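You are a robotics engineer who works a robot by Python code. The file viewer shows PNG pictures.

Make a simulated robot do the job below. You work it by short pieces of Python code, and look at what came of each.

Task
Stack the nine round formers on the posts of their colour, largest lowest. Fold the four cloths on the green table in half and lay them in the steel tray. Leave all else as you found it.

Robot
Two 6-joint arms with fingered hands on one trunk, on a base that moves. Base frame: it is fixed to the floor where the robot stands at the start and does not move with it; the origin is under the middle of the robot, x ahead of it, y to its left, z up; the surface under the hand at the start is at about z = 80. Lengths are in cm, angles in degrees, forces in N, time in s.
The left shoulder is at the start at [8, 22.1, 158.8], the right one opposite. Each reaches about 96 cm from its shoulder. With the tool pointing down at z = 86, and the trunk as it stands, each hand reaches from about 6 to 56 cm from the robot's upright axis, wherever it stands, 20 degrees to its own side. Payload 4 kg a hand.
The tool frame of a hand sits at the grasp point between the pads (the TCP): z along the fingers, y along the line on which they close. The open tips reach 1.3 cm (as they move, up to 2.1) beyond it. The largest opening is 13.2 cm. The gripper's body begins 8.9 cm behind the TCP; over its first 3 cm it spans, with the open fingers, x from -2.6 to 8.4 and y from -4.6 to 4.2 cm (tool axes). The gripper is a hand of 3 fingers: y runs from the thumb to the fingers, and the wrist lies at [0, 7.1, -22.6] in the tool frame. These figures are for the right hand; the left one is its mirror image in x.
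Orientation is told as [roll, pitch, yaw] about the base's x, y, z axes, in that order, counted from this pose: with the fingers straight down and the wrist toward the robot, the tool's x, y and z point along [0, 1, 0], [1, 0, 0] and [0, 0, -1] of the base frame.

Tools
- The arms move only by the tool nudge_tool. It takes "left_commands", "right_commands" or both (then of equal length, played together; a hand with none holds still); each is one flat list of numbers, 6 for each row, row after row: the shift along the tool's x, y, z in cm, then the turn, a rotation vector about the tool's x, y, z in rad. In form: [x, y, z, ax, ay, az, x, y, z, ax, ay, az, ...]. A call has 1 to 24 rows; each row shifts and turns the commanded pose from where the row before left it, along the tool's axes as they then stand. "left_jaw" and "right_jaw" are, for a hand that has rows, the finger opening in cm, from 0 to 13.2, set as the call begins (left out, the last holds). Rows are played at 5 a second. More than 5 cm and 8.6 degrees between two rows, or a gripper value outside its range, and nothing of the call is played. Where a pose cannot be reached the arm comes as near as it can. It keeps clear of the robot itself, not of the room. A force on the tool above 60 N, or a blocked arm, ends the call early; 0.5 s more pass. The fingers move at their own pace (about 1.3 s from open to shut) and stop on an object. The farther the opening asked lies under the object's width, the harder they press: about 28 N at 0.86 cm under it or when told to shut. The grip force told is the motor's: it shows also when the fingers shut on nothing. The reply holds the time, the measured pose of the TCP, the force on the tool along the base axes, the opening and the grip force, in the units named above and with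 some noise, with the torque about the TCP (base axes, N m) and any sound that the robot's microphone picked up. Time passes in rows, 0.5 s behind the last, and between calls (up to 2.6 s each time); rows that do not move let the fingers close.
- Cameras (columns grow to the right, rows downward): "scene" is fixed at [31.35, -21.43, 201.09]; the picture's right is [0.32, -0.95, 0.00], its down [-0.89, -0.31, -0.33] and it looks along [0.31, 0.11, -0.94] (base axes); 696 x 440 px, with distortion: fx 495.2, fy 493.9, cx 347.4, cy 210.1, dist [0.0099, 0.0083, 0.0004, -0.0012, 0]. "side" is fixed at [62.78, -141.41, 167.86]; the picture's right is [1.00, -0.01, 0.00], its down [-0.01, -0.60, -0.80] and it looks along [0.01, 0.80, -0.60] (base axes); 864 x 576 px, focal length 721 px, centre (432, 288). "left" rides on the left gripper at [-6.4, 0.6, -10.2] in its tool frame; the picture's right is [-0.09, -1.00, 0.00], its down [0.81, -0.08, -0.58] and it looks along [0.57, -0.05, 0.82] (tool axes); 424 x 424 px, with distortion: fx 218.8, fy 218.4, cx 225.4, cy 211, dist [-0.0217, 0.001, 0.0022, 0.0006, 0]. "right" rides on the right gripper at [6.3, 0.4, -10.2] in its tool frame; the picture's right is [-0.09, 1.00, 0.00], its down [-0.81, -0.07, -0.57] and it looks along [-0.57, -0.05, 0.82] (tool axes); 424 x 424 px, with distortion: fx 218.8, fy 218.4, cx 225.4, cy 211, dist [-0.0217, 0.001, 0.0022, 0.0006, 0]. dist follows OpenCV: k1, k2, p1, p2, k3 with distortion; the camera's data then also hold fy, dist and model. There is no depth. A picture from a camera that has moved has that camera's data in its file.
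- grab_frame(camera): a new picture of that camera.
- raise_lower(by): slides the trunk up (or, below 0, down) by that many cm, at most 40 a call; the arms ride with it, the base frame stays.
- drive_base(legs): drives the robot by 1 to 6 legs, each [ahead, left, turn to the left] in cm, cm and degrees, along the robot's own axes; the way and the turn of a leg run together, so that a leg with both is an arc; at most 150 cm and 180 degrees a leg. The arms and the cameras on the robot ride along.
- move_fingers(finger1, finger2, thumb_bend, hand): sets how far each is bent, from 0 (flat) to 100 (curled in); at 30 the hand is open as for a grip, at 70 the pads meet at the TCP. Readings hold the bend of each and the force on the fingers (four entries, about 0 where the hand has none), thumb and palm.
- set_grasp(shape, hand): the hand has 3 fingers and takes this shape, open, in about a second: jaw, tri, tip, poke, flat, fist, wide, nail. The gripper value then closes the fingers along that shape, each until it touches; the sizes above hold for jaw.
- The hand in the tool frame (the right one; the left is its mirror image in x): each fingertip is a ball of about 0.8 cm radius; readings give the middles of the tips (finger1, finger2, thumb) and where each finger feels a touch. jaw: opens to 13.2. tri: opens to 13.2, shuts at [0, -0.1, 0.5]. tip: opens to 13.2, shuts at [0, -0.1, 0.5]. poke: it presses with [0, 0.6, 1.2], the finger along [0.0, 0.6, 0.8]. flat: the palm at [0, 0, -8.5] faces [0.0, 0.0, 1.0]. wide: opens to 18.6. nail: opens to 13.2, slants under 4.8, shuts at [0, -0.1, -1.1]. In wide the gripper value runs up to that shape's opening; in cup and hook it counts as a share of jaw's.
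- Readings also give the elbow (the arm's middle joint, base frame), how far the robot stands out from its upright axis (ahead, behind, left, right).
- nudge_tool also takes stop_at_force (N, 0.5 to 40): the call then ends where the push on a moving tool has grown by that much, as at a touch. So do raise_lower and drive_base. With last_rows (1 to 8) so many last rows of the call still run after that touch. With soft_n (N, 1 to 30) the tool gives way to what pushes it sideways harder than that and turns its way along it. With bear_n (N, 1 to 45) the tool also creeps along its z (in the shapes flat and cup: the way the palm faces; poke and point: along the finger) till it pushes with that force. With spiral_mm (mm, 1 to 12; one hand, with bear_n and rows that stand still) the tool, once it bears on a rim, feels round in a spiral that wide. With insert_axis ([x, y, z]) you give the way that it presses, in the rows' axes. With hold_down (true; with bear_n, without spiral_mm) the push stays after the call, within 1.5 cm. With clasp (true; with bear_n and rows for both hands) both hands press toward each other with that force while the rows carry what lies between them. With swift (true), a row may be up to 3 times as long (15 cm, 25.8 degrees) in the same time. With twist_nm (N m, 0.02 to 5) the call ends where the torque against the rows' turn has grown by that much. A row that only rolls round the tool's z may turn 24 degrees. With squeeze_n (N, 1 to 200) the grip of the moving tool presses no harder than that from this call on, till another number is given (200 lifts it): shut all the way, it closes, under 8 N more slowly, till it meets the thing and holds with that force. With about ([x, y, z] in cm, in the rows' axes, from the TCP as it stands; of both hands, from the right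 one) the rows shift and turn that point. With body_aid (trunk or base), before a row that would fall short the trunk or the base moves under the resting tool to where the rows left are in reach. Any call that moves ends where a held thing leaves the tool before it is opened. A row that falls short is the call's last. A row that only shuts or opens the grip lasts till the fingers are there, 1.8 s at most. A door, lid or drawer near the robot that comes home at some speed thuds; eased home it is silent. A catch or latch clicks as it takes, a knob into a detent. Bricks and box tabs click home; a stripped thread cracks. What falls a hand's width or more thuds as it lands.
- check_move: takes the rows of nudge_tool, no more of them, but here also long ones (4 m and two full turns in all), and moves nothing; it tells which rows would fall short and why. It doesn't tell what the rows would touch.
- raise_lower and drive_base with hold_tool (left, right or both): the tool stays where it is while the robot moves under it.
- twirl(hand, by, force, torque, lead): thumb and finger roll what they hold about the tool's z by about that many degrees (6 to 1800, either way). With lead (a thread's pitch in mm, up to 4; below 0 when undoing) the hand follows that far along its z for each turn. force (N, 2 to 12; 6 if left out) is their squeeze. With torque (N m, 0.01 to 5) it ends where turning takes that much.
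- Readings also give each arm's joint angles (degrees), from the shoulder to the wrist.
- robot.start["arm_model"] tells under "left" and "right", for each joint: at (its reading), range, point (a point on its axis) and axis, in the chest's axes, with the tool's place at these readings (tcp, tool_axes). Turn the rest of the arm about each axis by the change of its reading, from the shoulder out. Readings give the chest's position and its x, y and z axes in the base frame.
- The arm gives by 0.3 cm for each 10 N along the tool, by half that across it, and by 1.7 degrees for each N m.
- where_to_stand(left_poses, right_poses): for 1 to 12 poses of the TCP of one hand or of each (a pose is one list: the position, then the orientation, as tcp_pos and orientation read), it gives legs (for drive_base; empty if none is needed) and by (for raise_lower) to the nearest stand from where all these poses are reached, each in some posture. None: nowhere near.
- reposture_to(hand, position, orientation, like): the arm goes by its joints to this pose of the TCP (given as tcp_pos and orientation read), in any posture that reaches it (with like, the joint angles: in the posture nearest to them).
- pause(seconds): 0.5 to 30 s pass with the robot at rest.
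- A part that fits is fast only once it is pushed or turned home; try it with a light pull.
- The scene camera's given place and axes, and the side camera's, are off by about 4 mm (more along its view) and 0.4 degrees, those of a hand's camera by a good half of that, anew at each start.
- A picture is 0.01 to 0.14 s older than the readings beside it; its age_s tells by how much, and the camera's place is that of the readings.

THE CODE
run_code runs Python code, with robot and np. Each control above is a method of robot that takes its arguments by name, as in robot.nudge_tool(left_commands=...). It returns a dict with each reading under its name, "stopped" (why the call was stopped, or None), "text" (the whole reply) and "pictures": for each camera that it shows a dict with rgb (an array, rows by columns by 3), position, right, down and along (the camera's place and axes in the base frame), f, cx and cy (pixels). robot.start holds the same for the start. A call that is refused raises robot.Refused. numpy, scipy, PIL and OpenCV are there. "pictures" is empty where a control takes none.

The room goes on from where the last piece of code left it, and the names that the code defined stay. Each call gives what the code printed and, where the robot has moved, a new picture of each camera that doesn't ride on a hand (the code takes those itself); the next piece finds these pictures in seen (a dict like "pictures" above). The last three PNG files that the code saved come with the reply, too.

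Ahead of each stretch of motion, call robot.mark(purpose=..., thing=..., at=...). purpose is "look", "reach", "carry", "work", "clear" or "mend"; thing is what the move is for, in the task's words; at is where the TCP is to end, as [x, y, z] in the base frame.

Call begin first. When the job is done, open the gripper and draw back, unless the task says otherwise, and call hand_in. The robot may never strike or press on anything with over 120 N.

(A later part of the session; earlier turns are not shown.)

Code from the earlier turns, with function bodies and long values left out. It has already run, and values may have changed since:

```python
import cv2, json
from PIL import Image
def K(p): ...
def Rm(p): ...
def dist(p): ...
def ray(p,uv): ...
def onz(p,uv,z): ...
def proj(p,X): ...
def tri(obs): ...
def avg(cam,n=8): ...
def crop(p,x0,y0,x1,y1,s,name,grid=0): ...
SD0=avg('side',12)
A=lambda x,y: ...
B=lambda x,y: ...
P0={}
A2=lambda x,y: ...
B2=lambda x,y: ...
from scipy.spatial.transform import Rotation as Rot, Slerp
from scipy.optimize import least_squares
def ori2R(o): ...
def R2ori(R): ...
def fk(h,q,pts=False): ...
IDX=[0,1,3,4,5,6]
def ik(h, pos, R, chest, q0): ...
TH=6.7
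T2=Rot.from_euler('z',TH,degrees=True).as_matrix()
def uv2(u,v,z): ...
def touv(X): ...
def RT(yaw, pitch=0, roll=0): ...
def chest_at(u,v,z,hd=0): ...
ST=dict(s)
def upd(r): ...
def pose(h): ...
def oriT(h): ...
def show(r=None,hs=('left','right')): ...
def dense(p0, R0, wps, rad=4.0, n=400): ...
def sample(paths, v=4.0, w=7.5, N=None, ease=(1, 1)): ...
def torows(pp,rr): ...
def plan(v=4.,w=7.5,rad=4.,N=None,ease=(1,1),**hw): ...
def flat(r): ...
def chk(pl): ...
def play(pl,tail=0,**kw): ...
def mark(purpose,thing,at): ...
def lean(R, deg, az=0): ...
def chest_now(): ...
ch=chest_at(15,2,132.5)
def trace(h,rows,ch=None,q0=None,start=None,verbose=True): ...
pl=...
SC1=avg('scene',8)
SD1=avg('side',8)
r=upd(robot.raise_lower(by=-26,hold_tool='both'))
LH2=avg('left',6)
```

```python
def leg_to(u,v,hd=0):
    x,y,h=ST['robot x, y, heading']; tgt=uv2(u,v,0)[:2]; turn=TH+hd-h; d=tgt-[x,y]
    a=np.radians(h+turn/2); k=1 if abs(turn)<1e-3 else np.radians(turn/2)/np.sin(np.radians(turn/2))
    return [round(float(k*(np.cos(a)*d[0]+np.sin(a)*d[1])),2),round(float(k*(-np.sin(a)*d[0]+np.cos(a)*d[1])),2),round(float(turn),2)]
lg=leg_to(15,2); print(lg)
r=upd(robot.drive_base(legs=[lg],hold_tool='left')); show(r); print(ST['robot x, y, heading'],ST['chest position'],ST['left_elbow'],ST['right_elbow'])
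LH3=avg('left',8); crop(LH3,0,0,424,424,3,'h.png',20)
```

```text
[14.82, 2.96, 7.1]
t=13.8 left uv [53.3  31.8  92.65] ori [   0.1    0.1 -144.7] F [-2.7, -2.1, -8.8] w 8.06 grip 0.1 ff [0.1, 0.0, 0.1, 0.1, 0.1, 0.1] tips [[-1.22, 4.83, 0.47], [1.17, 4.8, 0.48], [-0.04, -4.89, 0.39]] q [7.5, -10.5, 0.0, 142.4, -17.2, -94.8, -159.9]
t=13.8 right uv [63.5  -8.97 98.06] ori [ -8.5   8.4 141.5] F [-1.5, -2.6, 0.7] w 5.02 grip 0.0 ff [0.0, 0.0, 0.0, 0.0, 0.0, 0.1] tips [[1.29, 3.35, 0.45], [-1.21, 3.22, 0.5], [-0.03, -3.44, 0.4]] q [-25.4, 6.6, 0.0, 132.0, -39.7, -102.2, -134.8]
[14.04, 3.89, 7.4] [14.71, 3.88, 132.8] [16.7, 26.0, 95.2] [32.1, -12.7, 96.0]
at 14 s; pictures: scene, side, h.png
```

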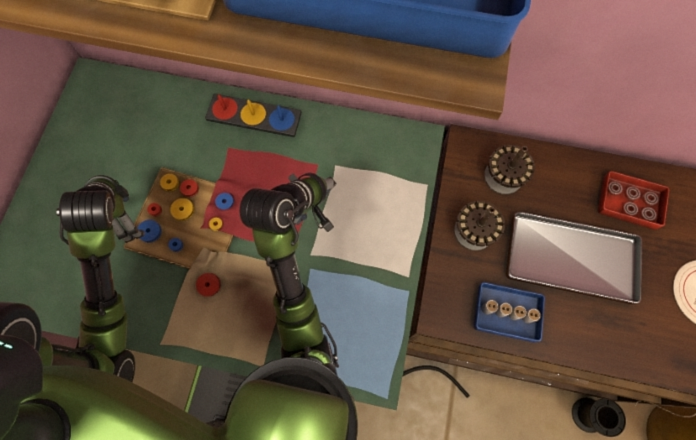

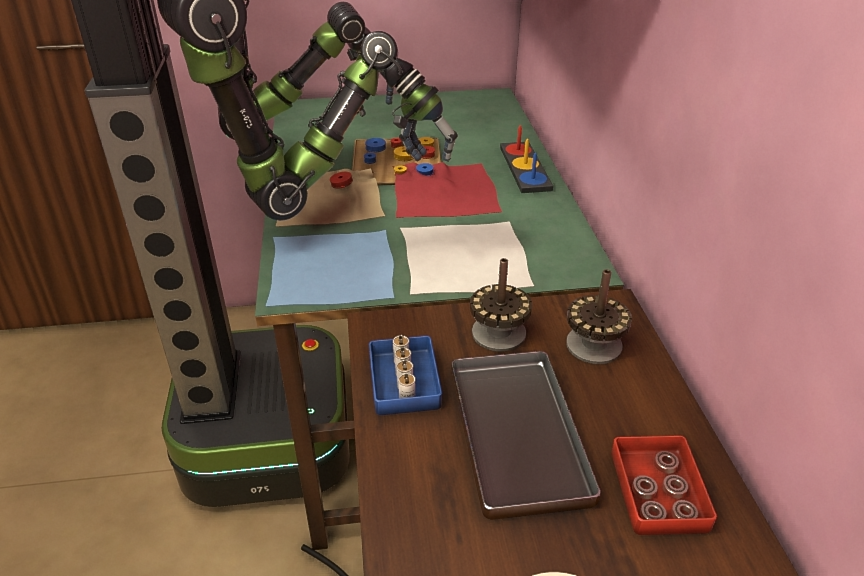

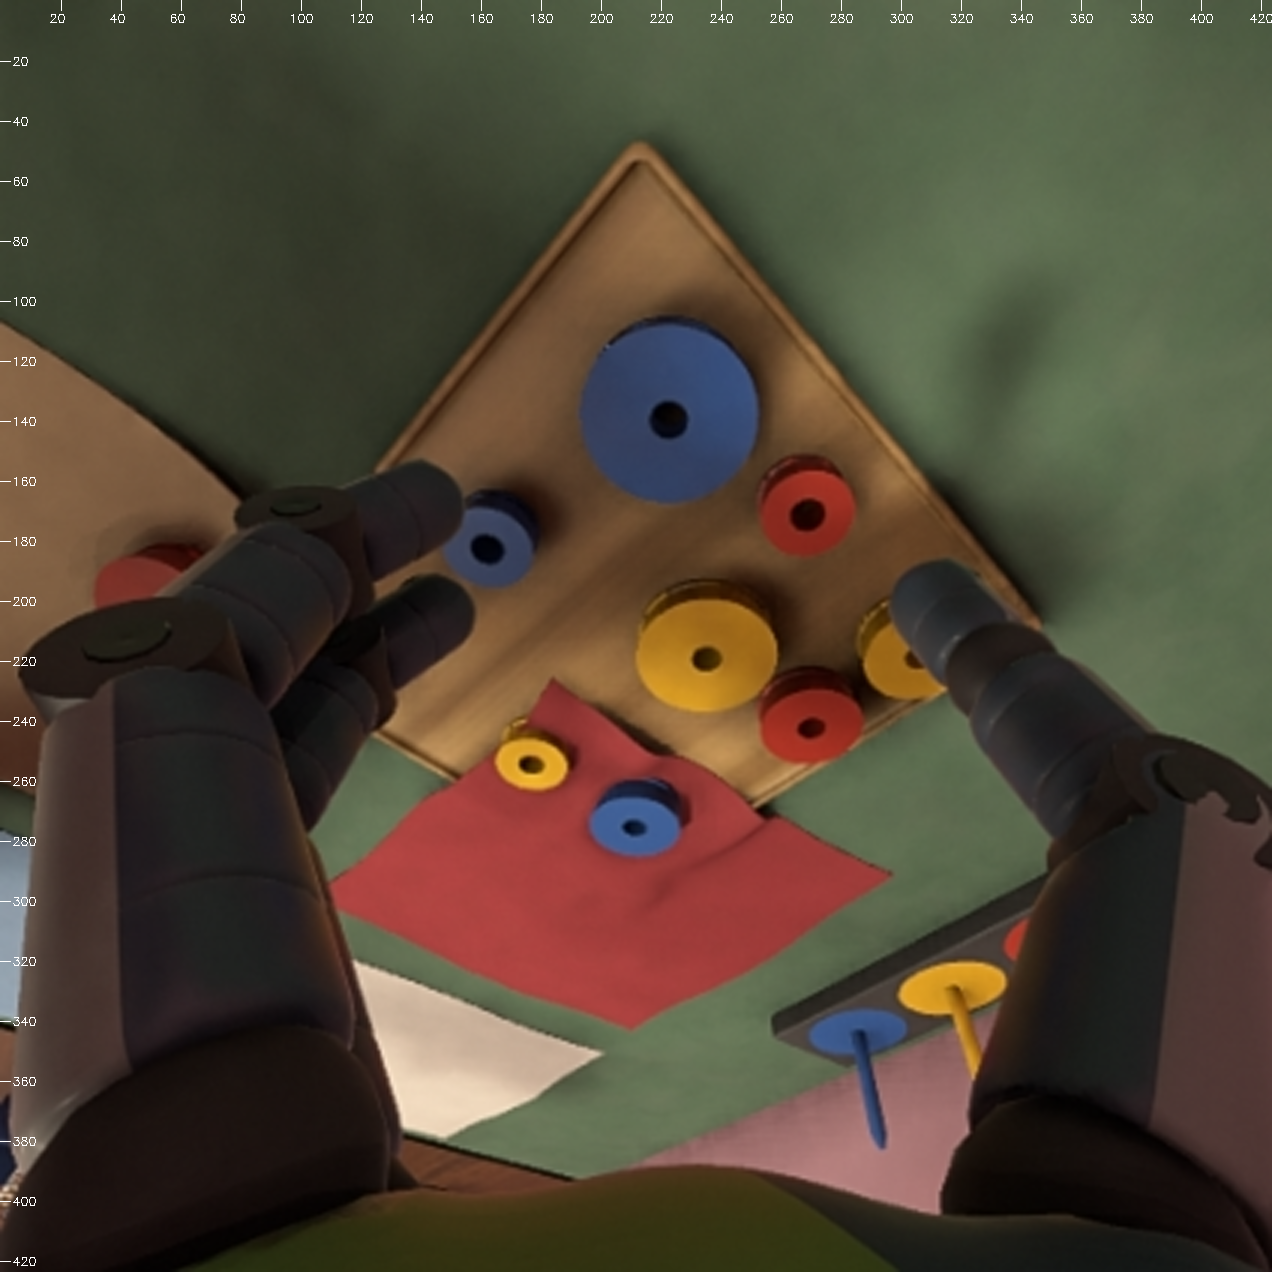

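```python
from scipy.ndimage import map_coordinates, gaussian_filter
def samp(p,uv,sig=0.5):
    key='_f%.1f'%sig
    if key not in p: p[key]=gaussian_filter(p['rgb'].astype(float),(sig,sig,0))
    return np.stack([map_coordinates(p[key][...,c],[uv[...,1],uv[...,0]],order=1,mode='nearest') for c in range(3)],-1)
def fitcirc(p,C,r,band=0.3,angs=None,it=3,n=48,fixr=False,ret=False):
    # fit a level circle at height C[2] to the strongest colour edge
    C=np.array(C,float); a=np.linspace(0,2*np.pi,n,endpoint=False) if angs is None else np.radians(angs)
    e=np.stack([np.cos(a),np.sin(a),0*a],1)
    for k in range(it):
        ds=np.linspace(-band,band,41)
        W=C+e[:,None,:]*(r+ds)[None,:,None]; uv=proj(p,W.reshape(-1,3)).reshape(len(a),len(ds),2)
        I=samp(p,uv); g=np.linalg.norm(np.gradient(I,axis=1),axis=2); g=gaussian_filter(g,(0,2))
        j=g.argmax(1); wt=g.max(1); pts=W[np.arange(len(a)),j][:,:2]; ok=(j>0)&(j<40)
        wt=np.sqrt(np.minimum(wt/np.median(wt),1))*ok
        f=lambda x:wt*(np.linalg.norm(pts-x[:2],axis=1)-(r if fixr else x[2]))
        sol=least_squares(f,[C[0],C[1],r],loss='cauchy',f_scale=0.03); C[:2]=sol.x[:2]; r=r if fixr else sol.x[2]; band=max(band*.7,.12)
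    res=np.median(np.abs(sol.fun[ok]))
    return C,r,res
def drawc(im,p,C,r,x0,y0,sc,col=(0,255,0)):
    a=np.linspace(0,2*np.pi,40); uv=proj(p,C+np.stack([r*np.cos(a),r*np.sin(a),0*a],1))
    for q in uv: cv2.circle(im,(int(round((q[0]-x0+.5)*sc)),int(round((q[1]-y0+.5)*sc))),1,col,-1)
H={'bL':(222.3,139.5),'bS':(162,182.5),'rS':(268.7,171),'yL':(235.3,219),'rM':(270,242.3),'yS':(176.7,254.3),'bM':(211,275.3),'yM':(305,219.5)}
RAD={'L':2.9,'M':2.25,'S':1.6}
im=crop(LH3,130,80,330,300,6,None)
D={}
for k,uv in H.items():
    C=onz(LH3,uv,81.7); h,rh,e1=fitcirc(LH3,C,0.6,0.25); c,rr,e2=fitcirc(LH3,C,RAD[k[1]],0.3)
    h2,_,_=fitcirc(LH2,onz(LH2,uv,81.7),0.6,0.25)
    sc,rs,_=fitcirc(SC1,[*P0[k][:2],81.7],RAD[k[1]],0.4)
    print(k,'hole',touv(h),round(rh,2),'rim',touv(c),round(rr,2),round(e2,3),'predrive',touv(h2),'scene',touv(sc),round(rs,2),'tri',touv(tri([(LH2,proj(LH2,h2)),(SC1,proj(SC1,sc)),(SD0,B(*pts0[k][1]))] if False else [(LH2,proj(LH2,h2)),(SC1,proj(SC1,sc))])[0]))
    D[k]=h; drawc(im,LH3,h,rh,130,80,6); drawc(im,LH3,c,rr,130,80,6)
Image.fromarray(im).save('h.png')
crop(SD1,320,125,450,200,12,'b.png')
```

```text
bL hole [53.22 31.61 81.7 ] 0.6 rim [53.23 31.61 81.7 ] 2.86 0.009 predrive [53.44 31.59 81.7 ] scene [53.61 31.73 81.7 ] 2.79 tri [53.49 31.63 81.88]
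bS hole [51.24 23.78 81.7 ] 0.6 rim [51.23 23.8  81.7 ] 1.63 0.016 predrive [51.44 23.76 81.7 ] scene [51.52 23.97 81.7 ] 1.64 tri [51.45 23.88 81.9 ]
rS hole [59.06 32.24 81.7 ] 0.61 rim [59.05 32.24 81.7 ] 1.62 0.012 predrive [59.28 32.22 81.7 ] scene [59.33 32.35 81.7 ] 1.56 tri [59.25 32.26 81.85]
yL hole [60.64 25.22 81.7 ] 0.61 rim [60.61 25.24 81.7 ] 2.85 0.014 predrive [60.86 25.2  81.7 ] scene [60.89 25.44 81.7 ] 2.85 tri [60.78 25.32 81.93]
rM hole [66.66 25.39 81.7 ] 0.59 rim [66.69 25.41 81.7 ] 2.23 0.018 predrive [66.89 25.31 81.7 ] scene [66.92 25.56 81.7 ] 2.2 tri [66.79 25.43 81.9 ]
yS hole [58.6  15.45 81.7 ] 0.57 rim [58.6  15.48 81.7 ] 1.64 0.024 predrive [58.81 15.42 81.7 ] scene [58.8 15.8 81.7] 1.64 tri [58.71 15.7  81.98]
bM hole [65.01 15.01 81.7 ] 0.56 rim [64.96 15.07 81.7 ] 2.25 0.033 predrive [65.21 14.97 81.7 ] scene [65.13 15.47 81.7 ] 2.26 tri [64.99 15.33 82.05]
yM hole [67.13 31.01 81.7 ] 0.66 rim [67.08 30.92 81.7 ] 2.23 0.021 predrive [67.33 30.9  81.7 ] scene [67.32 31.09 81.7 ] 2.22 tri [67.22 30.97 81.88]
at 14 s; pictures: h.png, b.png
```

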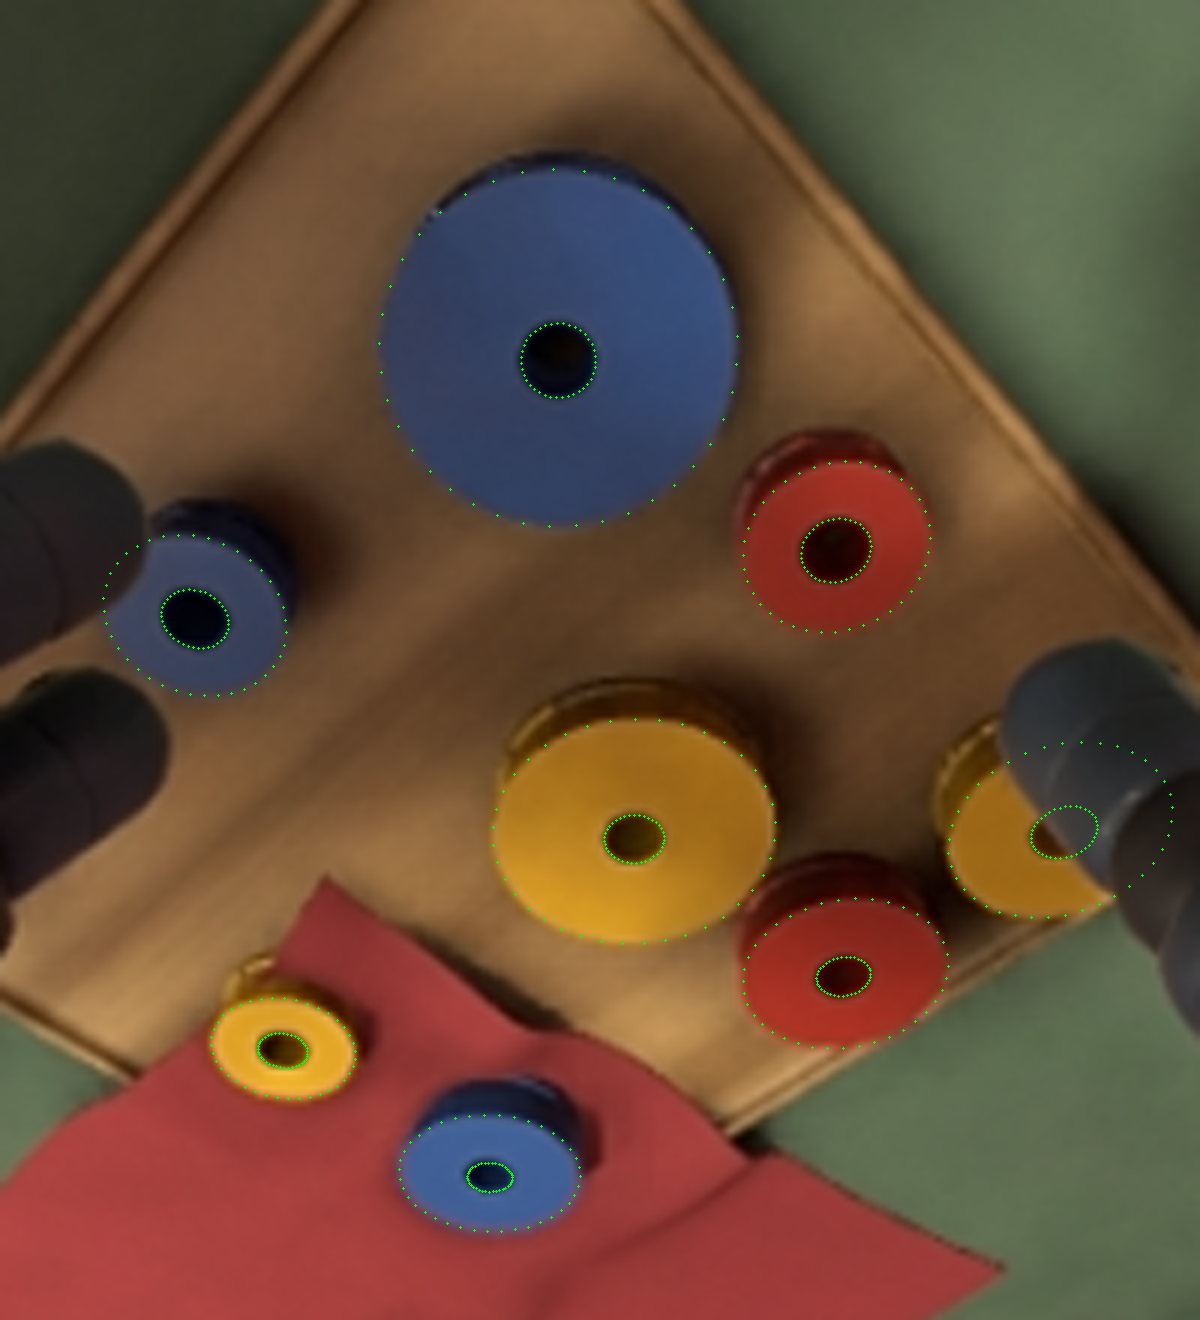

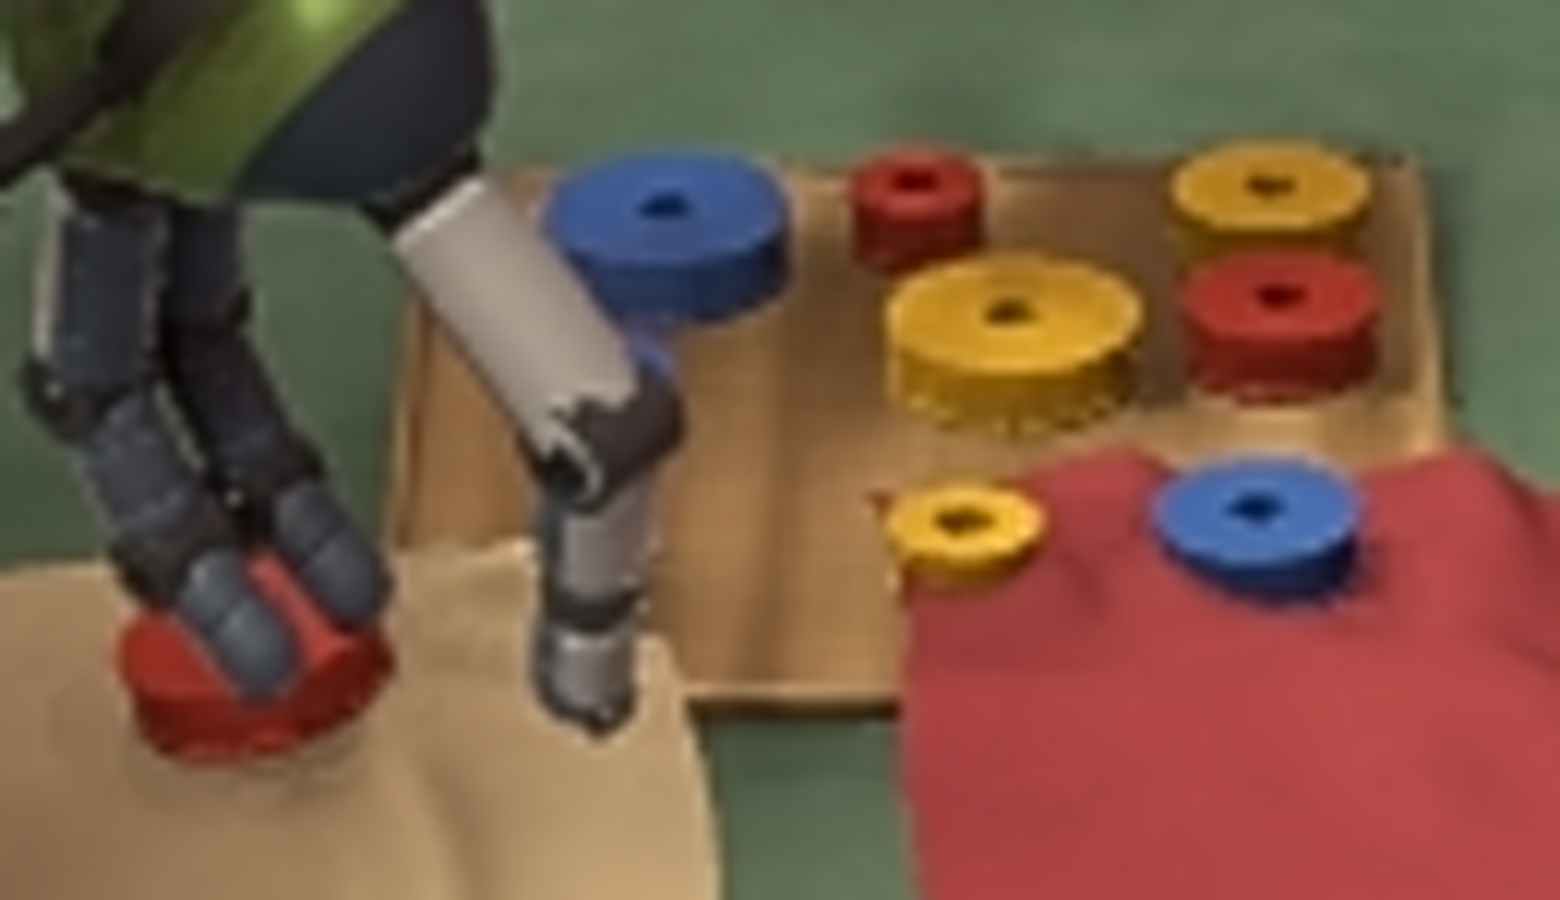

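```python
RAD={'L':2.83,'M':2.22,'S':1.61}
ZT=81.85
for k,uv in H.items():
    C=onz(LH3,uv,ZT); D[k]=fitcirc(LH3,C,RAD[k[1]],0.2,fixr=True)[0]
D['rL']=P0['rL']+uv2(-.25,-.05,0)
rim={n:touv(onz(LH3,uv,80.45)) for n,uv in {'nl_out':(213,46),'nl_in':(212.5,53),'near_in':(131,155),'left_in':(328,190),'far_in':(252,266),'far_in2':(298,234),'right_in':(130,244),'right_in2':(152,257)}.items()}
print(rim)
def tips(C,yaw,op):
    y=np.array([np.cos(np.radians(yaw)),np.sin(np.radians(yaw))]); x=np.array([-y[1],y[0]]); c=touv(C)[:2]
    return [c+y*(op/2+.8)+x*1.2,c+y*(op/2+.8)-x*1.2,c-y*(op/2+.88)]
def segd(p,a,b):
    a=a[:2];b=b[:2]; d=(b-a)/np.linalg.norm(b-a); return abs(np.cross(d,p-a))
RIMS=[(rim['nl_in'],rim['near_in']),(rim['nl_in'],rim['left_in']),(rim['far_in'],rim['far_in2']),(rim['right_in'],rim['right_in2'])]
def clr(k,left,yaws=range(-180,-85,10)):
    op=2*RAD[k[1]]+1.1; out=[]
    for yaw in yaws:
        T=tips(D[k],yaw,op)
        d=min([np.linalg.norm(t-touv(D[j])[:2])-RAD[j[1]]-.8 for t in T for j in left if j!=k]+[9])
        e=min(segd(t,*sg) for t in T for sg in RIMS)-.8
        out.append(f"{yaw}:{d:.1f}/{e:.1f}")
    print(k,' '.join(out))
order=['bL','yL','rL','bM','yM','rM','bS','yS','rS']
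import warnings; warnings.simplefilter('ignore')
for i,k in enumerate(order): clr(k,order[i:])
clr('rM',['yM','rS'])
C=D['bL']
mark('reach','large blue former',[C[0],C[1],81.7])
r=play(plan(v=2.5,left=[([C[0],C[1],84.8],RT(-140))]),left_jaw=6.8); show(r,['left'])
LH4=avg('left',6); crop(LH4,0,0,424,424,3,'h.png',20)
```

```text
{'nl_out': array([47.84, 36.74, 80.45]), 'nl_in': array([48.11, 36.34, 80.45]), 'near_in': array([47.09, 23.75, 80.45]), 'left_in': array([66.7 , 34.89, 80.45]), 'far_in': array([69.26, 19.57, 80.45]), 'far_in2': array([69.46, 28.23, 80.45]), 'right_in': array([53.  , 11.7 , 80.45]), 'right_in2': array([56.68, 11.4 , 80.45])}
bL -180:-0.8/0.4 -170:-0.8/0.3 -160:-0.5/0.4 -150:0.2/0.5 -140:0.9/0.5 -130:1.4/0.0 -120:1.2/-0.4 -110:1.4/-0.6 -100:1.4/-0.8 -90:1.2/-0.8
yL -180:-1.2/3.8 -170:-1.1/3.9 -160:-0.6/4.1 -150:0.0/4.4 -140:0.8/4.9 -130:1.4/5.4 -120:1.7/5.4 -110:1.8/5.1 -100:1.2/5.0 -90:0.7/5.0
rL -180:8.8/0.1 -170:8.3/-0.1 -160:7.7/-0.8 -150:7.2/-0.1 -140:6.9/-0.6 -130:6.7/-0.4 -120:6.7/0.2 -110:6.9/0.9 -100:7.3/1.2 -90:7.8/0.5
bM -180:0.4/-0.1 -170:0.2/-0.1 -160:0.2/0.1 -150:0.5/0.4 -140:0.9/0.3 -130:1.5/0.1 -120:2.1/-0.1 -110:2.8/-0.1 -100:3.4/0.0 -90:3.8/0.0
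yM -180:2.0/0.3 -170:1.7/0.2 -160:1.0/0.0 -150:0.4/-0.2 -140:-0.3/-0.6 -130:-0.8/-0.5 -120:-1.2/-0.2 -110:-1.3/-0.4 -100:-1.0/-0.5 -90:-0.9/-0.5
rM -180:4.5/0.0 -170:4.9/-0.0 -160:5.5/-0.2 -150:6.1/-0.5 -140:6.6/-0.7 -130:6.8/-0.3 -120:6.6/0.3 -110:6.5/0.9 -100:6.4/1.4 -90:5.8/0.7
bS -180:6.9/0.3 -170:6.8/0.2 -160:6.4/0.1 -150:6.1/0.2 -140:6.0/0.4 -130:6.0/0.6 -120:6.1/1.0 -110:6.3/1.4 -100:6.0/1.9 -90:5.7/2.4
yS -180:9.0/2.2 -170:9.0/1.7 -160:9.0/1.3 -150:9.0/0.9 -140:9.0/0.7 -130:9.0/0.5 -120:9.0/0.4 -110:9.0/0.4 -100:9.0/0.5 -90:9.0/0.5
rS -180:9.0/1.4 -170:9.0/1.6 -160:9.0/1.1 -150:9.0/0.7 -140:9.0/0.3 -130:9.0/-0.1 -120:9.0/-0.3 -110:9.0/-0.5 -100:9.0/-0.6 -90:9.0/-0.6
rM -180:2.8/0.0 -170:2.8/-0.0 -160:2.2/-0.2 -150:1.6/-0.5 -140:0.9/-0.7 -130:0.3/-0.3 -120:-0.3/0.3 -110:-0.8/0.9 -100:-1.1/1.4 -90:-1.1/0.7
t=15.2 left uv [53.26 31.65 84.76] ori [   0.    -0.1 -140. ] F [-2.9, -2.3, -7.9] w 6.76 grip 0.0 ff [0.1, 0.1, 0.0, 0.0, 0.0, 0.1] tips [[-1.21, 4.2, 0.51], [1.21, 4.27, 0.44], [0.0, -4.32, 0.37]] q [6.0, -16.8, 0.0, 132.8, -21.0, -81.7, -149.9]
at 15 s; pictures: scene, side, h.png
```

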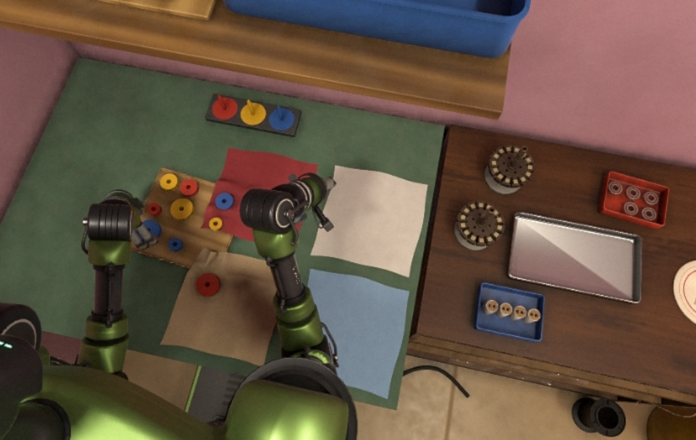

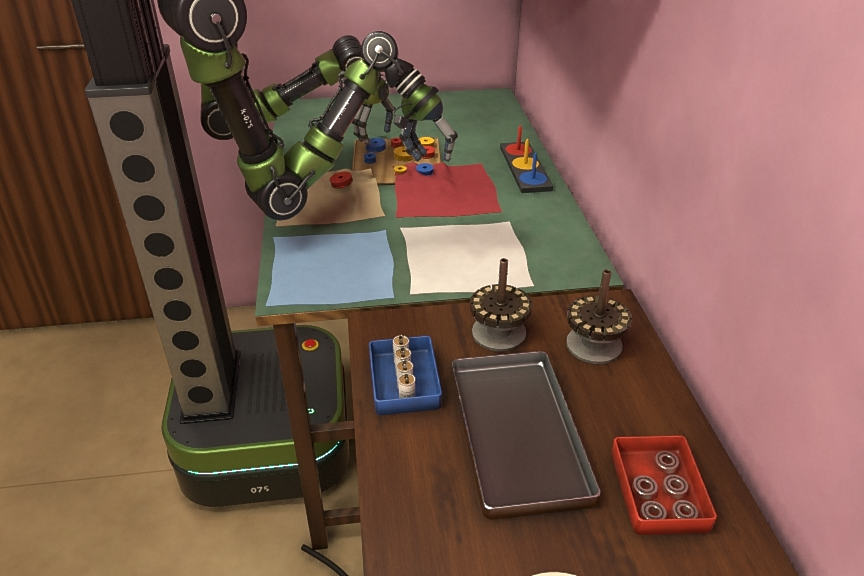

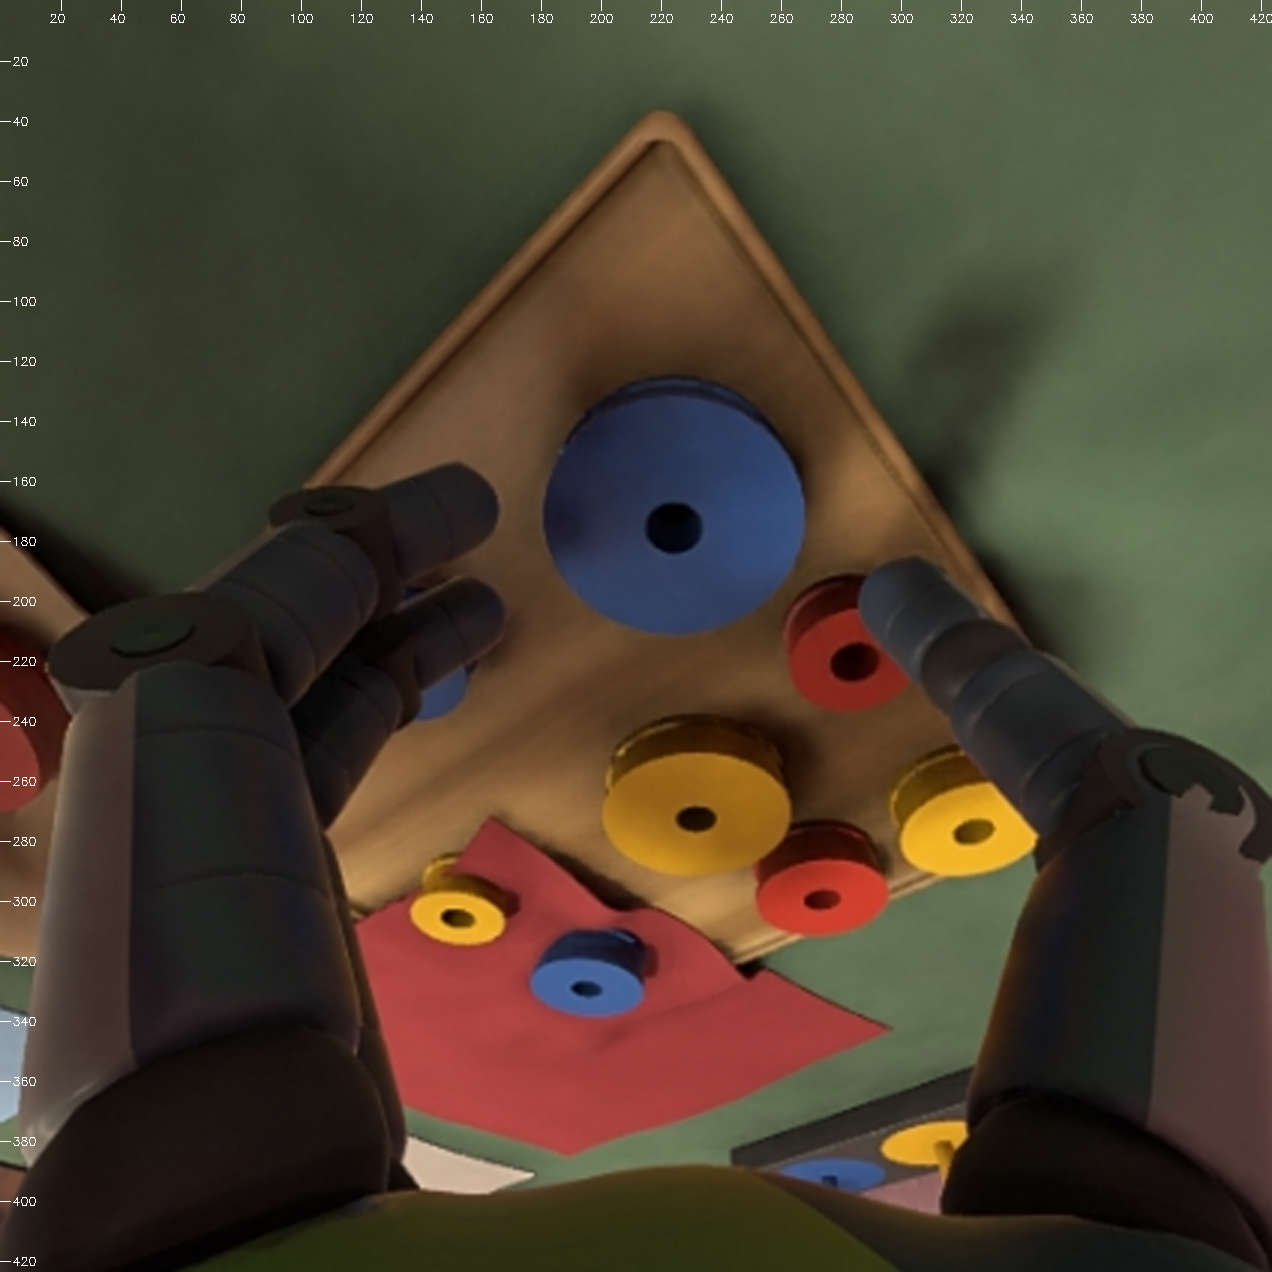

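```python
H4={'bL':(224,175.5),'rS':(284.5,220),'yL':(232,272.3),'rM':(273.7,299.5),'yS':(152.3,305.3),'bM':(195,329.3),'yM':(324.3,276.5)}
for k,uv in H4.items():
    h4,r4,_=fitcirc(LH4,onz(LH4,uv,ZT),0.6,0.2); c4,R4,_=fitcirc(LH4,h4,RAD[k[1]],.2)
    h3,r3,_=fitcirc(LH3,D[k],0.6,0.2); c3,R3,_=fitcirc(LH3,D[k],RAD[k[1]],.2)
    X,e=tri([(LH3,proj(LH3,h3)),(LH4,proj(LH4,h4))]); X2,e2=tri([(LH3,proj(LH3,c3)),(LH4,proj(LH4,c4))])
    print(k,touv(X),e,touv(X2),round(R3,3),round(R4,3),touv(h4))
im=crop(LH4,120,120,330,260,6,None)
p,R=pose('left')
for t in ST['left_fingertips']:
    X=p+R@np.array(t); q=proj(LH4,X); rr=0.8*LH4['f']/np.dot(X-LH4['position'],LH4['along'])
    cv2.circle(im,(int((q[0]-120+.5)*6),int((q[1]-120+.5)*6)),int(rr*6),(0,255,0),1)
Image.fromarray(im).save('h.png')
```

```text
bL [53.13 31.76 82.26] [array([ 0.2, -0.1]), array([-0.3,  0.1])] [53.14 31.75 82.2 ] 2.844 2.853 [53.28 31.64 81.85]
rS [58.83 32.36 82.2 ] [array([ 0.2, -0.1]), array([-0.2,  0.1])] [58.81 32.37 82.22] 1.612 1.633 [59.1  32.27 81.85]
yL [60.45 25.44 82.07] [array([ 0.2, -0. ]), array([-0.3,  0. ])] [60.37 25.51 82.17] 2.833 2.859 [60.66 25.27 81.85]
rM [66.26 25.67 82.19] [array([ 0.2, -0.1]), array([-0.2,  0. ])] [66.33 25.66 82.15] 2.221 2.234 [66.74 25.41 81.85]
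yS [58.47 15.83 82.06] [array([0.2, 0. ]), array([-0.3, -0. ])] [58.42 15.95 82.15] 1.621 1.64 [58.65 15.51 81.85]
bM [64.7  15.45 82.12] [array([0.1, 0. ]), array([-0.1, -0. ])] [64.53 15.7  82.28] 2.219 2.209 [65.05 15.02 81.85]
yM [66.76 31.11 82.13] [array([-0.1,  0. ]), array([ 0.1, -0.1])] [66.65 31.09 82.21] 2.205 2.241 [67.15 30.99 81.85]
at 15 s; pictures: h.png
```

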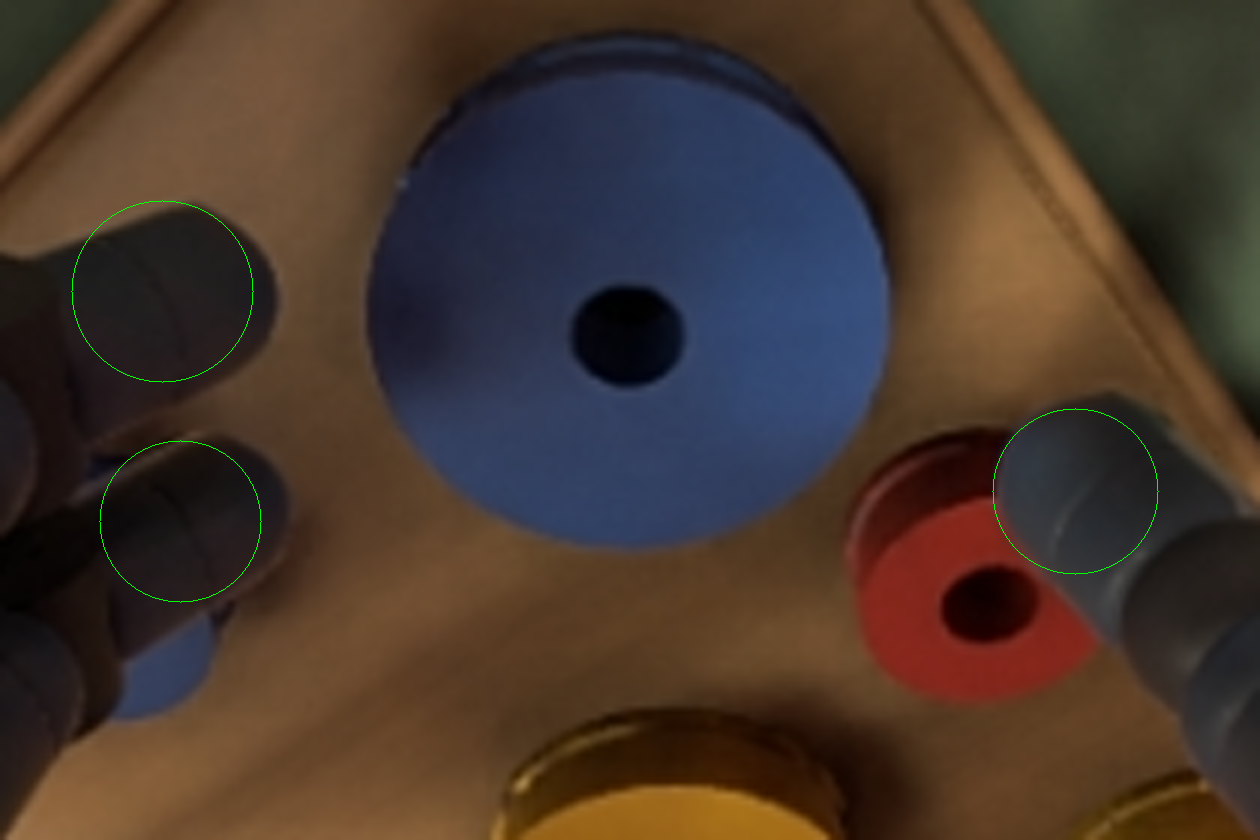

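```python
def wrows(h,steps,start=None):
    # world shifts -> tool rows, orientation kept
    R=pose(h)[1]; return np.array([np.r_[R.T@np.array(d,float),0,0,0] for d in steps])
p,R=pose('left'); tgt=uv2(53.2,31.7,0)+R@np.array([0,0.1,0]); d=tgt-p; d[2]=0
steps=[d/3+[0,0,-.5]]*3+[[0,0,-.5]]*1+[[0,0,-.35]]+[[0,0,-.15]]*8
r=play({'left':wrows('left',steps+[[0,0,.25]])},stop_at_force=4,last_rows=1); show(r,['left']); print(r['text'][:600])
```

```text
t=18.6 left uv [53.04 31.62 82.17] ori [   0.    -0.1 -140. ] F [-0.3, 0.0, -0.4] w 6.79 grip 0.0 ff [0.1, 0.0, 0.1, 0.1, 0.0, 0.0] tips [[-1.21, 4.2, 0.51], [1.21, 4.27, 0.44], [0.0, -4.32, 0.37]] q [6.0, -18.5, 0.0, 129.6, -21.3, -77.1, -148.0]
time_s: 18.6
left_tcp_pos: [48.99, 37.59, 82.17]
left_orientation: [0.0, -0.1, -133.3]
left_force: [-0.3, 0.0, -0.4]
left_wrist_torque: [0.0, -0.07, 0.0]
left_width: 6.79
left_finger_force: 0.0
left_shape: jaw
left_bend: [49.0, 49.0, 50.0]
left_finger forces: [0.1, 0.0, 0.1, 0.1, 0.0, 0.0]
left_fingertips: [[-1.21, 4.2, 0.51], [1.21, 4.27, 0.44], [0.0, -4.32, 0.37]]
left_joint angles: [6.0, -18.5, 0.0, 129.6, -21.3, -77.1, -148.0]
left_elbow: [11.6, 24.8, 96.0]
right_tcp_pos: [64.16, -1.48, 98.03]
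right_orientation: [-8.5, 8.3, 148.2]
right_force: [-1.5, -3.1, 0.6]
right_wrist_torque: [0.38, -
at 19 s; pictures: scene, side
```

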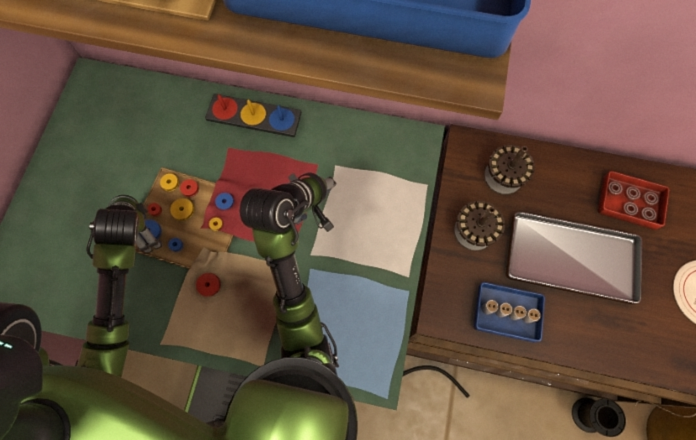

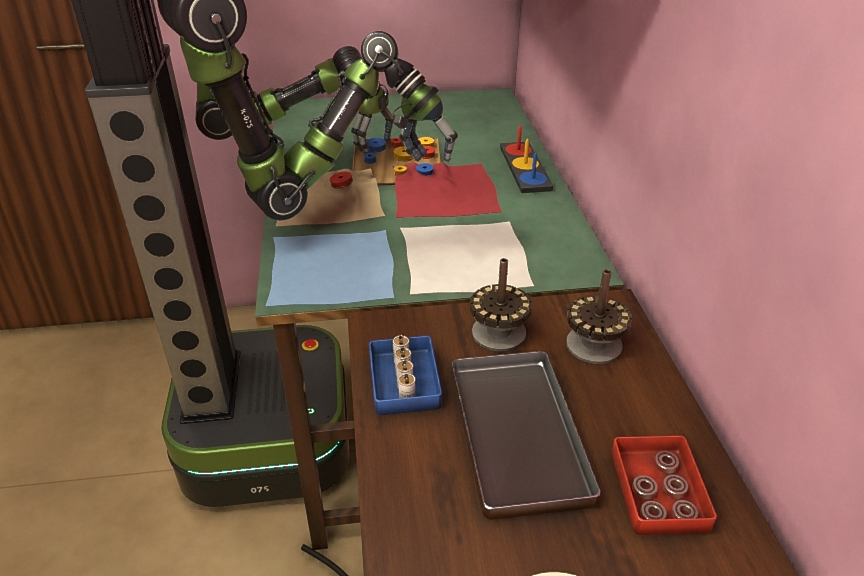

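```python
print(r['text'][560:]); print(r['stopped'])
LH5=avg('left',6); im=crop(LH5,100,100,350,290,5,None)
p,R=pose('left')
for t in ST['left_fingertips']:
    X=p+R@np.array(t); q=proj(LH5,X); rr=0.8*LH5['f']/np.dot(X-LH5['position'],LH5['along'])
    cv2.circle(im,(int((q[0]-100+.5)*5),int((q[1]-100+.5)*5)),int(rr*5),(0,255,0),1)
Image.fromarray(im).save('h.png')
for z in(81.85,82.15):
    c,rr,e=fitcirc(LH5,[*uv2(53.2,31.7,0)[:2],z],2.83,.3); print(touv(c),rr,R.T@(c-p))
```

```text
-3.1, 0.6]
right_wrist_torque: [0.38, -0.37, 0.22]
right_width: 5.02
right_finger_force: 0.1
right_shape: jaw
right_bend: [55.0, 55.0, 55.0]
right_finger forces: [0.1, 0.0, 0.0, 0.1, 0.1, 0.0]
right_fingertips: [[1.29, 3.35, 0.45], [-1.21, 3.22, 0.5], [-0.03, -3.44, 0.4]]
right_joint angles: [-25.4, 6.7, 0.0, 132.0, -39.7, -102.2, -134.8]
right_elbow: [32.1, -12.7, 96.0]
left joints allow a turn about the tool's z of: [20.0, -60.0]
a touch in row 11; it went on from row 14
trunk travel left (down, up): [-58.1, 25.9]
robot x, y, heading: [14.04, 3.89, 7.4]
stands out: [54.0, 29.0, 36.0, 32.0]
chest position: [14.74, 3.9, 132.79]
chest axes: [[0.9921, 0.1251, -0.0014], [-0.1251, 0.9921, -0.0004], [0.0013, 0.0005, 1.0]]
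None
[53.33 31.56 81.85] 2.8921802433855155 [ 0.23 -0.19  0.32]
[53.2  31.69 82.15] 2.809893693122966 [ 0.04 -0.17  0.02]
at 19 s; pictures: h.png
```

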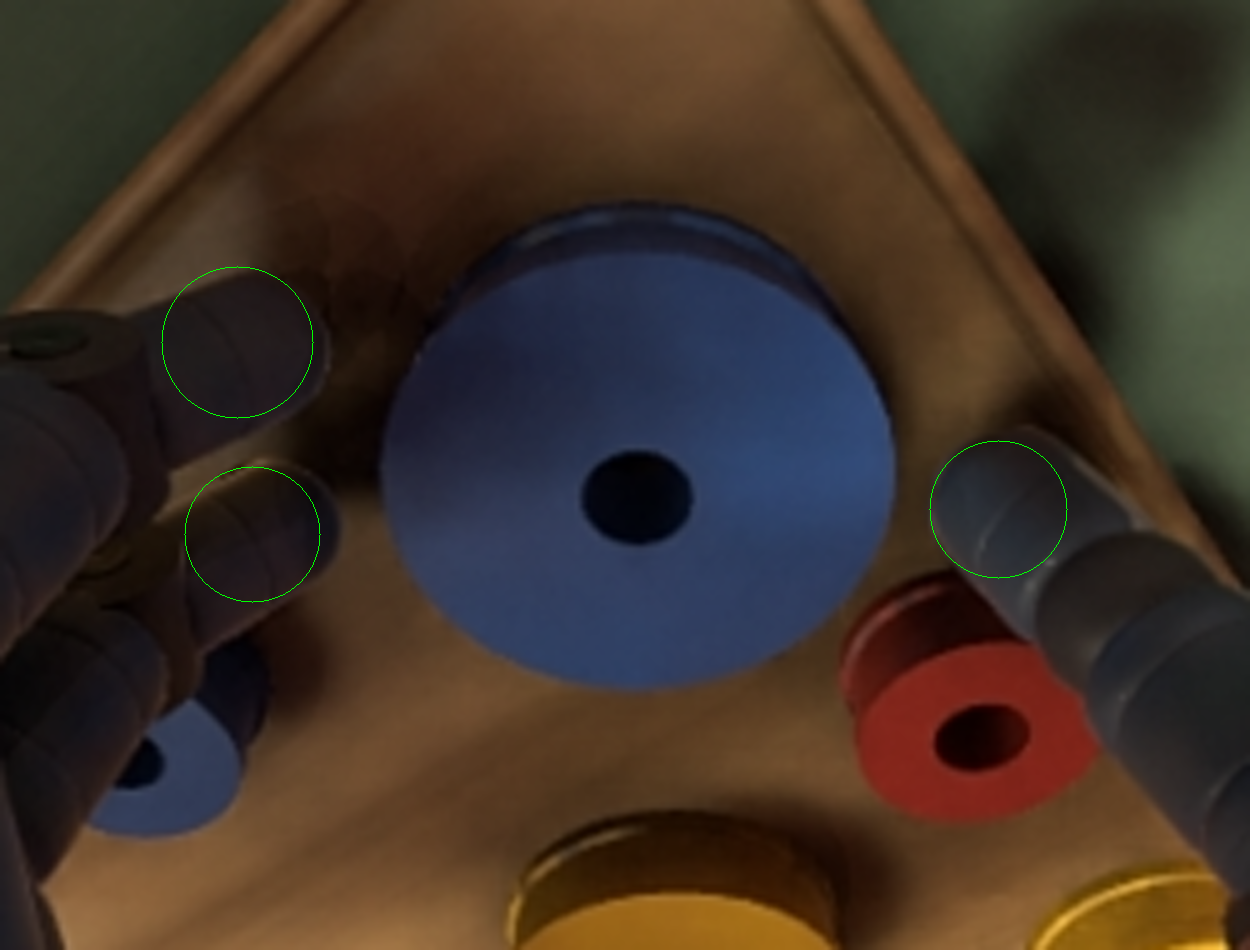

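```python
ZT=82.15; ZG=82.03
p,R=pose('left')
r=play({'left':wrows('left',[[0,0,ZG-p[2]]]+[[0,0,0]]*3)},left_jaw=0,squeeze_n=12); show(r,['left']); print([l for l in r['text'].split('\n') if 'touch' in l])
LH6=avg('left',6); im=crop(LH6,100,100,350,290,5,'h.png')
def held(p,size,z0=-0.1):
    P,R=pose('left'); c0=P+R@np.array([0,-.1,z0]); out=[]
    c,rr,e=fitcirc(p,c0,RAD[size],.35); h,rh,_=fitcirc(p,c,0.6,.2)
    return R.T@(c-P),rr,R.T@(h-P),rh,e
print(held(LH6,'L',pose('left')[0][2]-ZT))
```

```text
t=19.9 left uv [53.13 31.66 82.01] ori [   0.    -0.1 -140. ] F [-0.3, 0.2, -0.5] w 4.86 grip 11.6 ff [4.4, 4.5, 0.0, 0.0, 8.6, 0.0] tips [[-1.18, 3.24, 0.53], [1.23, 3.3, 0.52], [0.08, -3.28, 0.42]] q [6.1, -18.4, 0.0, 129.3, -21.3, -76.8, -148.0]
['left_touch: [[-1.02, 2.7, 0.45], [1.04, 2.66, 0.42], [0.14, -2.6, 0.39]]']
(array([ 0.02, -0.06, -0.14]), np.float64(2.805607031826288), array([ 0.02, -0.05, -0.14]), np.float64(0.6059424829819997), np.float64(0.008323217570357144))
at 20 s; pictures: scene, side, h.png
```

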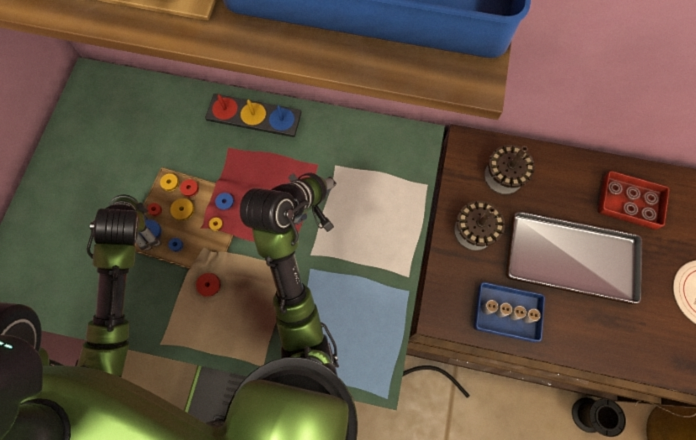

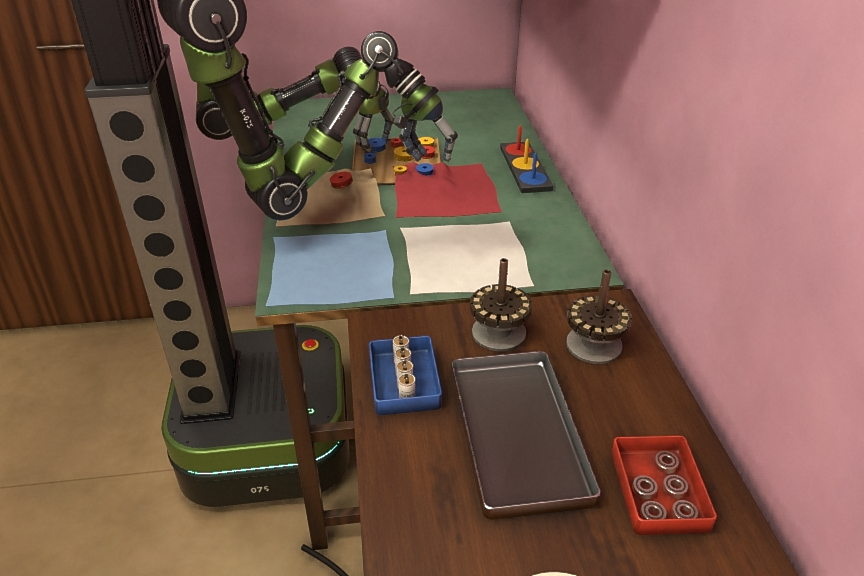

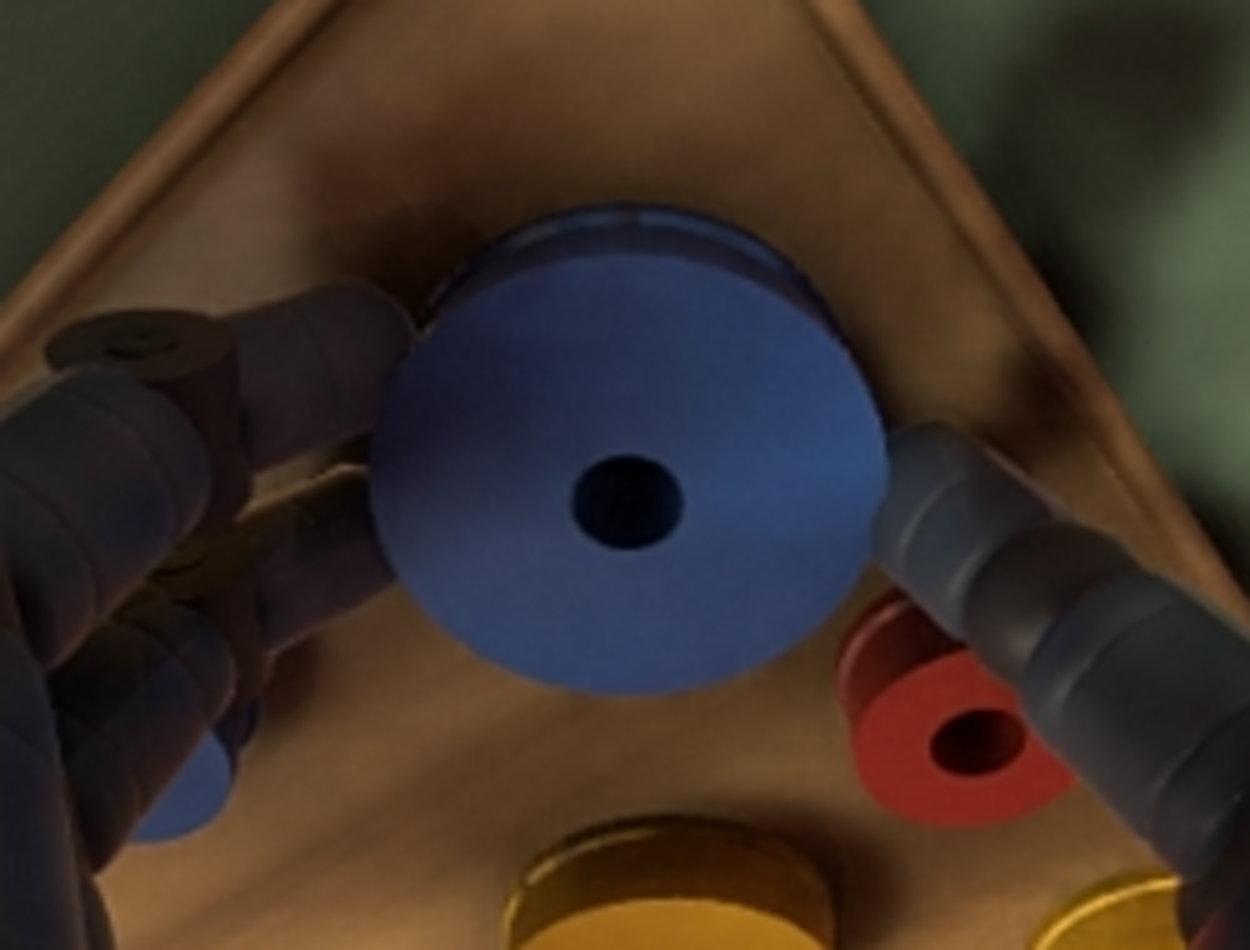

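```python
p,R=pose('left'); u=touv(p)
mark('carry','large blue former',uv2(91.0,7.0,83.3))
pl=plan(v=4,left=[(p+[0,0,5.5],R),(uv2(66,26,92.5),None),(uv2(79,19,93),RT(-150))]); trace('left',pl['left'])
r=play(pl); show(r,['left'])
LA=avg('left',6); print(held(LA,'L',-.14))
im=crop(LA,0,0,424,424,3,None,20)
for k in 'RYB':
    for e in('top','b'):
        q=proj(LA,P0['post%s_%s'%(k,e)]+[-.3,0,.4]); cv2.circle(im,(int((q[0]+.5)*3),int((q[1]+.5)*3)),3,(0,255,0),1)
Image.fromarray(im).save('h.png')
```

```text
left min [ -10.  -17.   95.  -24.  -95. -151.] max [   6.   26.  134.  -21.  -80. -147.] end [ -10.   26.   95.  -24.  -89. -147.] maxstep 7.0 err 0.0
t=22.8 left uv [79.   18.92 93.06] ori [   0.1    0.  -149.9] F [-0.8, -0.1, -1.1] w 4.81 grip 12.2 ff [5.5, 5.8, 0.0, 0.0, 11.0, 0.0] tips [[-1.18, 3.24, 0.53], [1.23, 3.3, 0.52], [-0.02, -3.17, 0.38]] q [-10.6, 25.7, 0.0, 96.6, -24.4, -89.5, -146.9]
(array([-0.02, -0.03, -0.14]), np.float64(2.798492272866248), array([-0.02, -0.02, -0.14]), np.float64(0.6082226133496954), np.float64(0.009871335249934665))
at 23 s; pictures: scene, side, h.png
```

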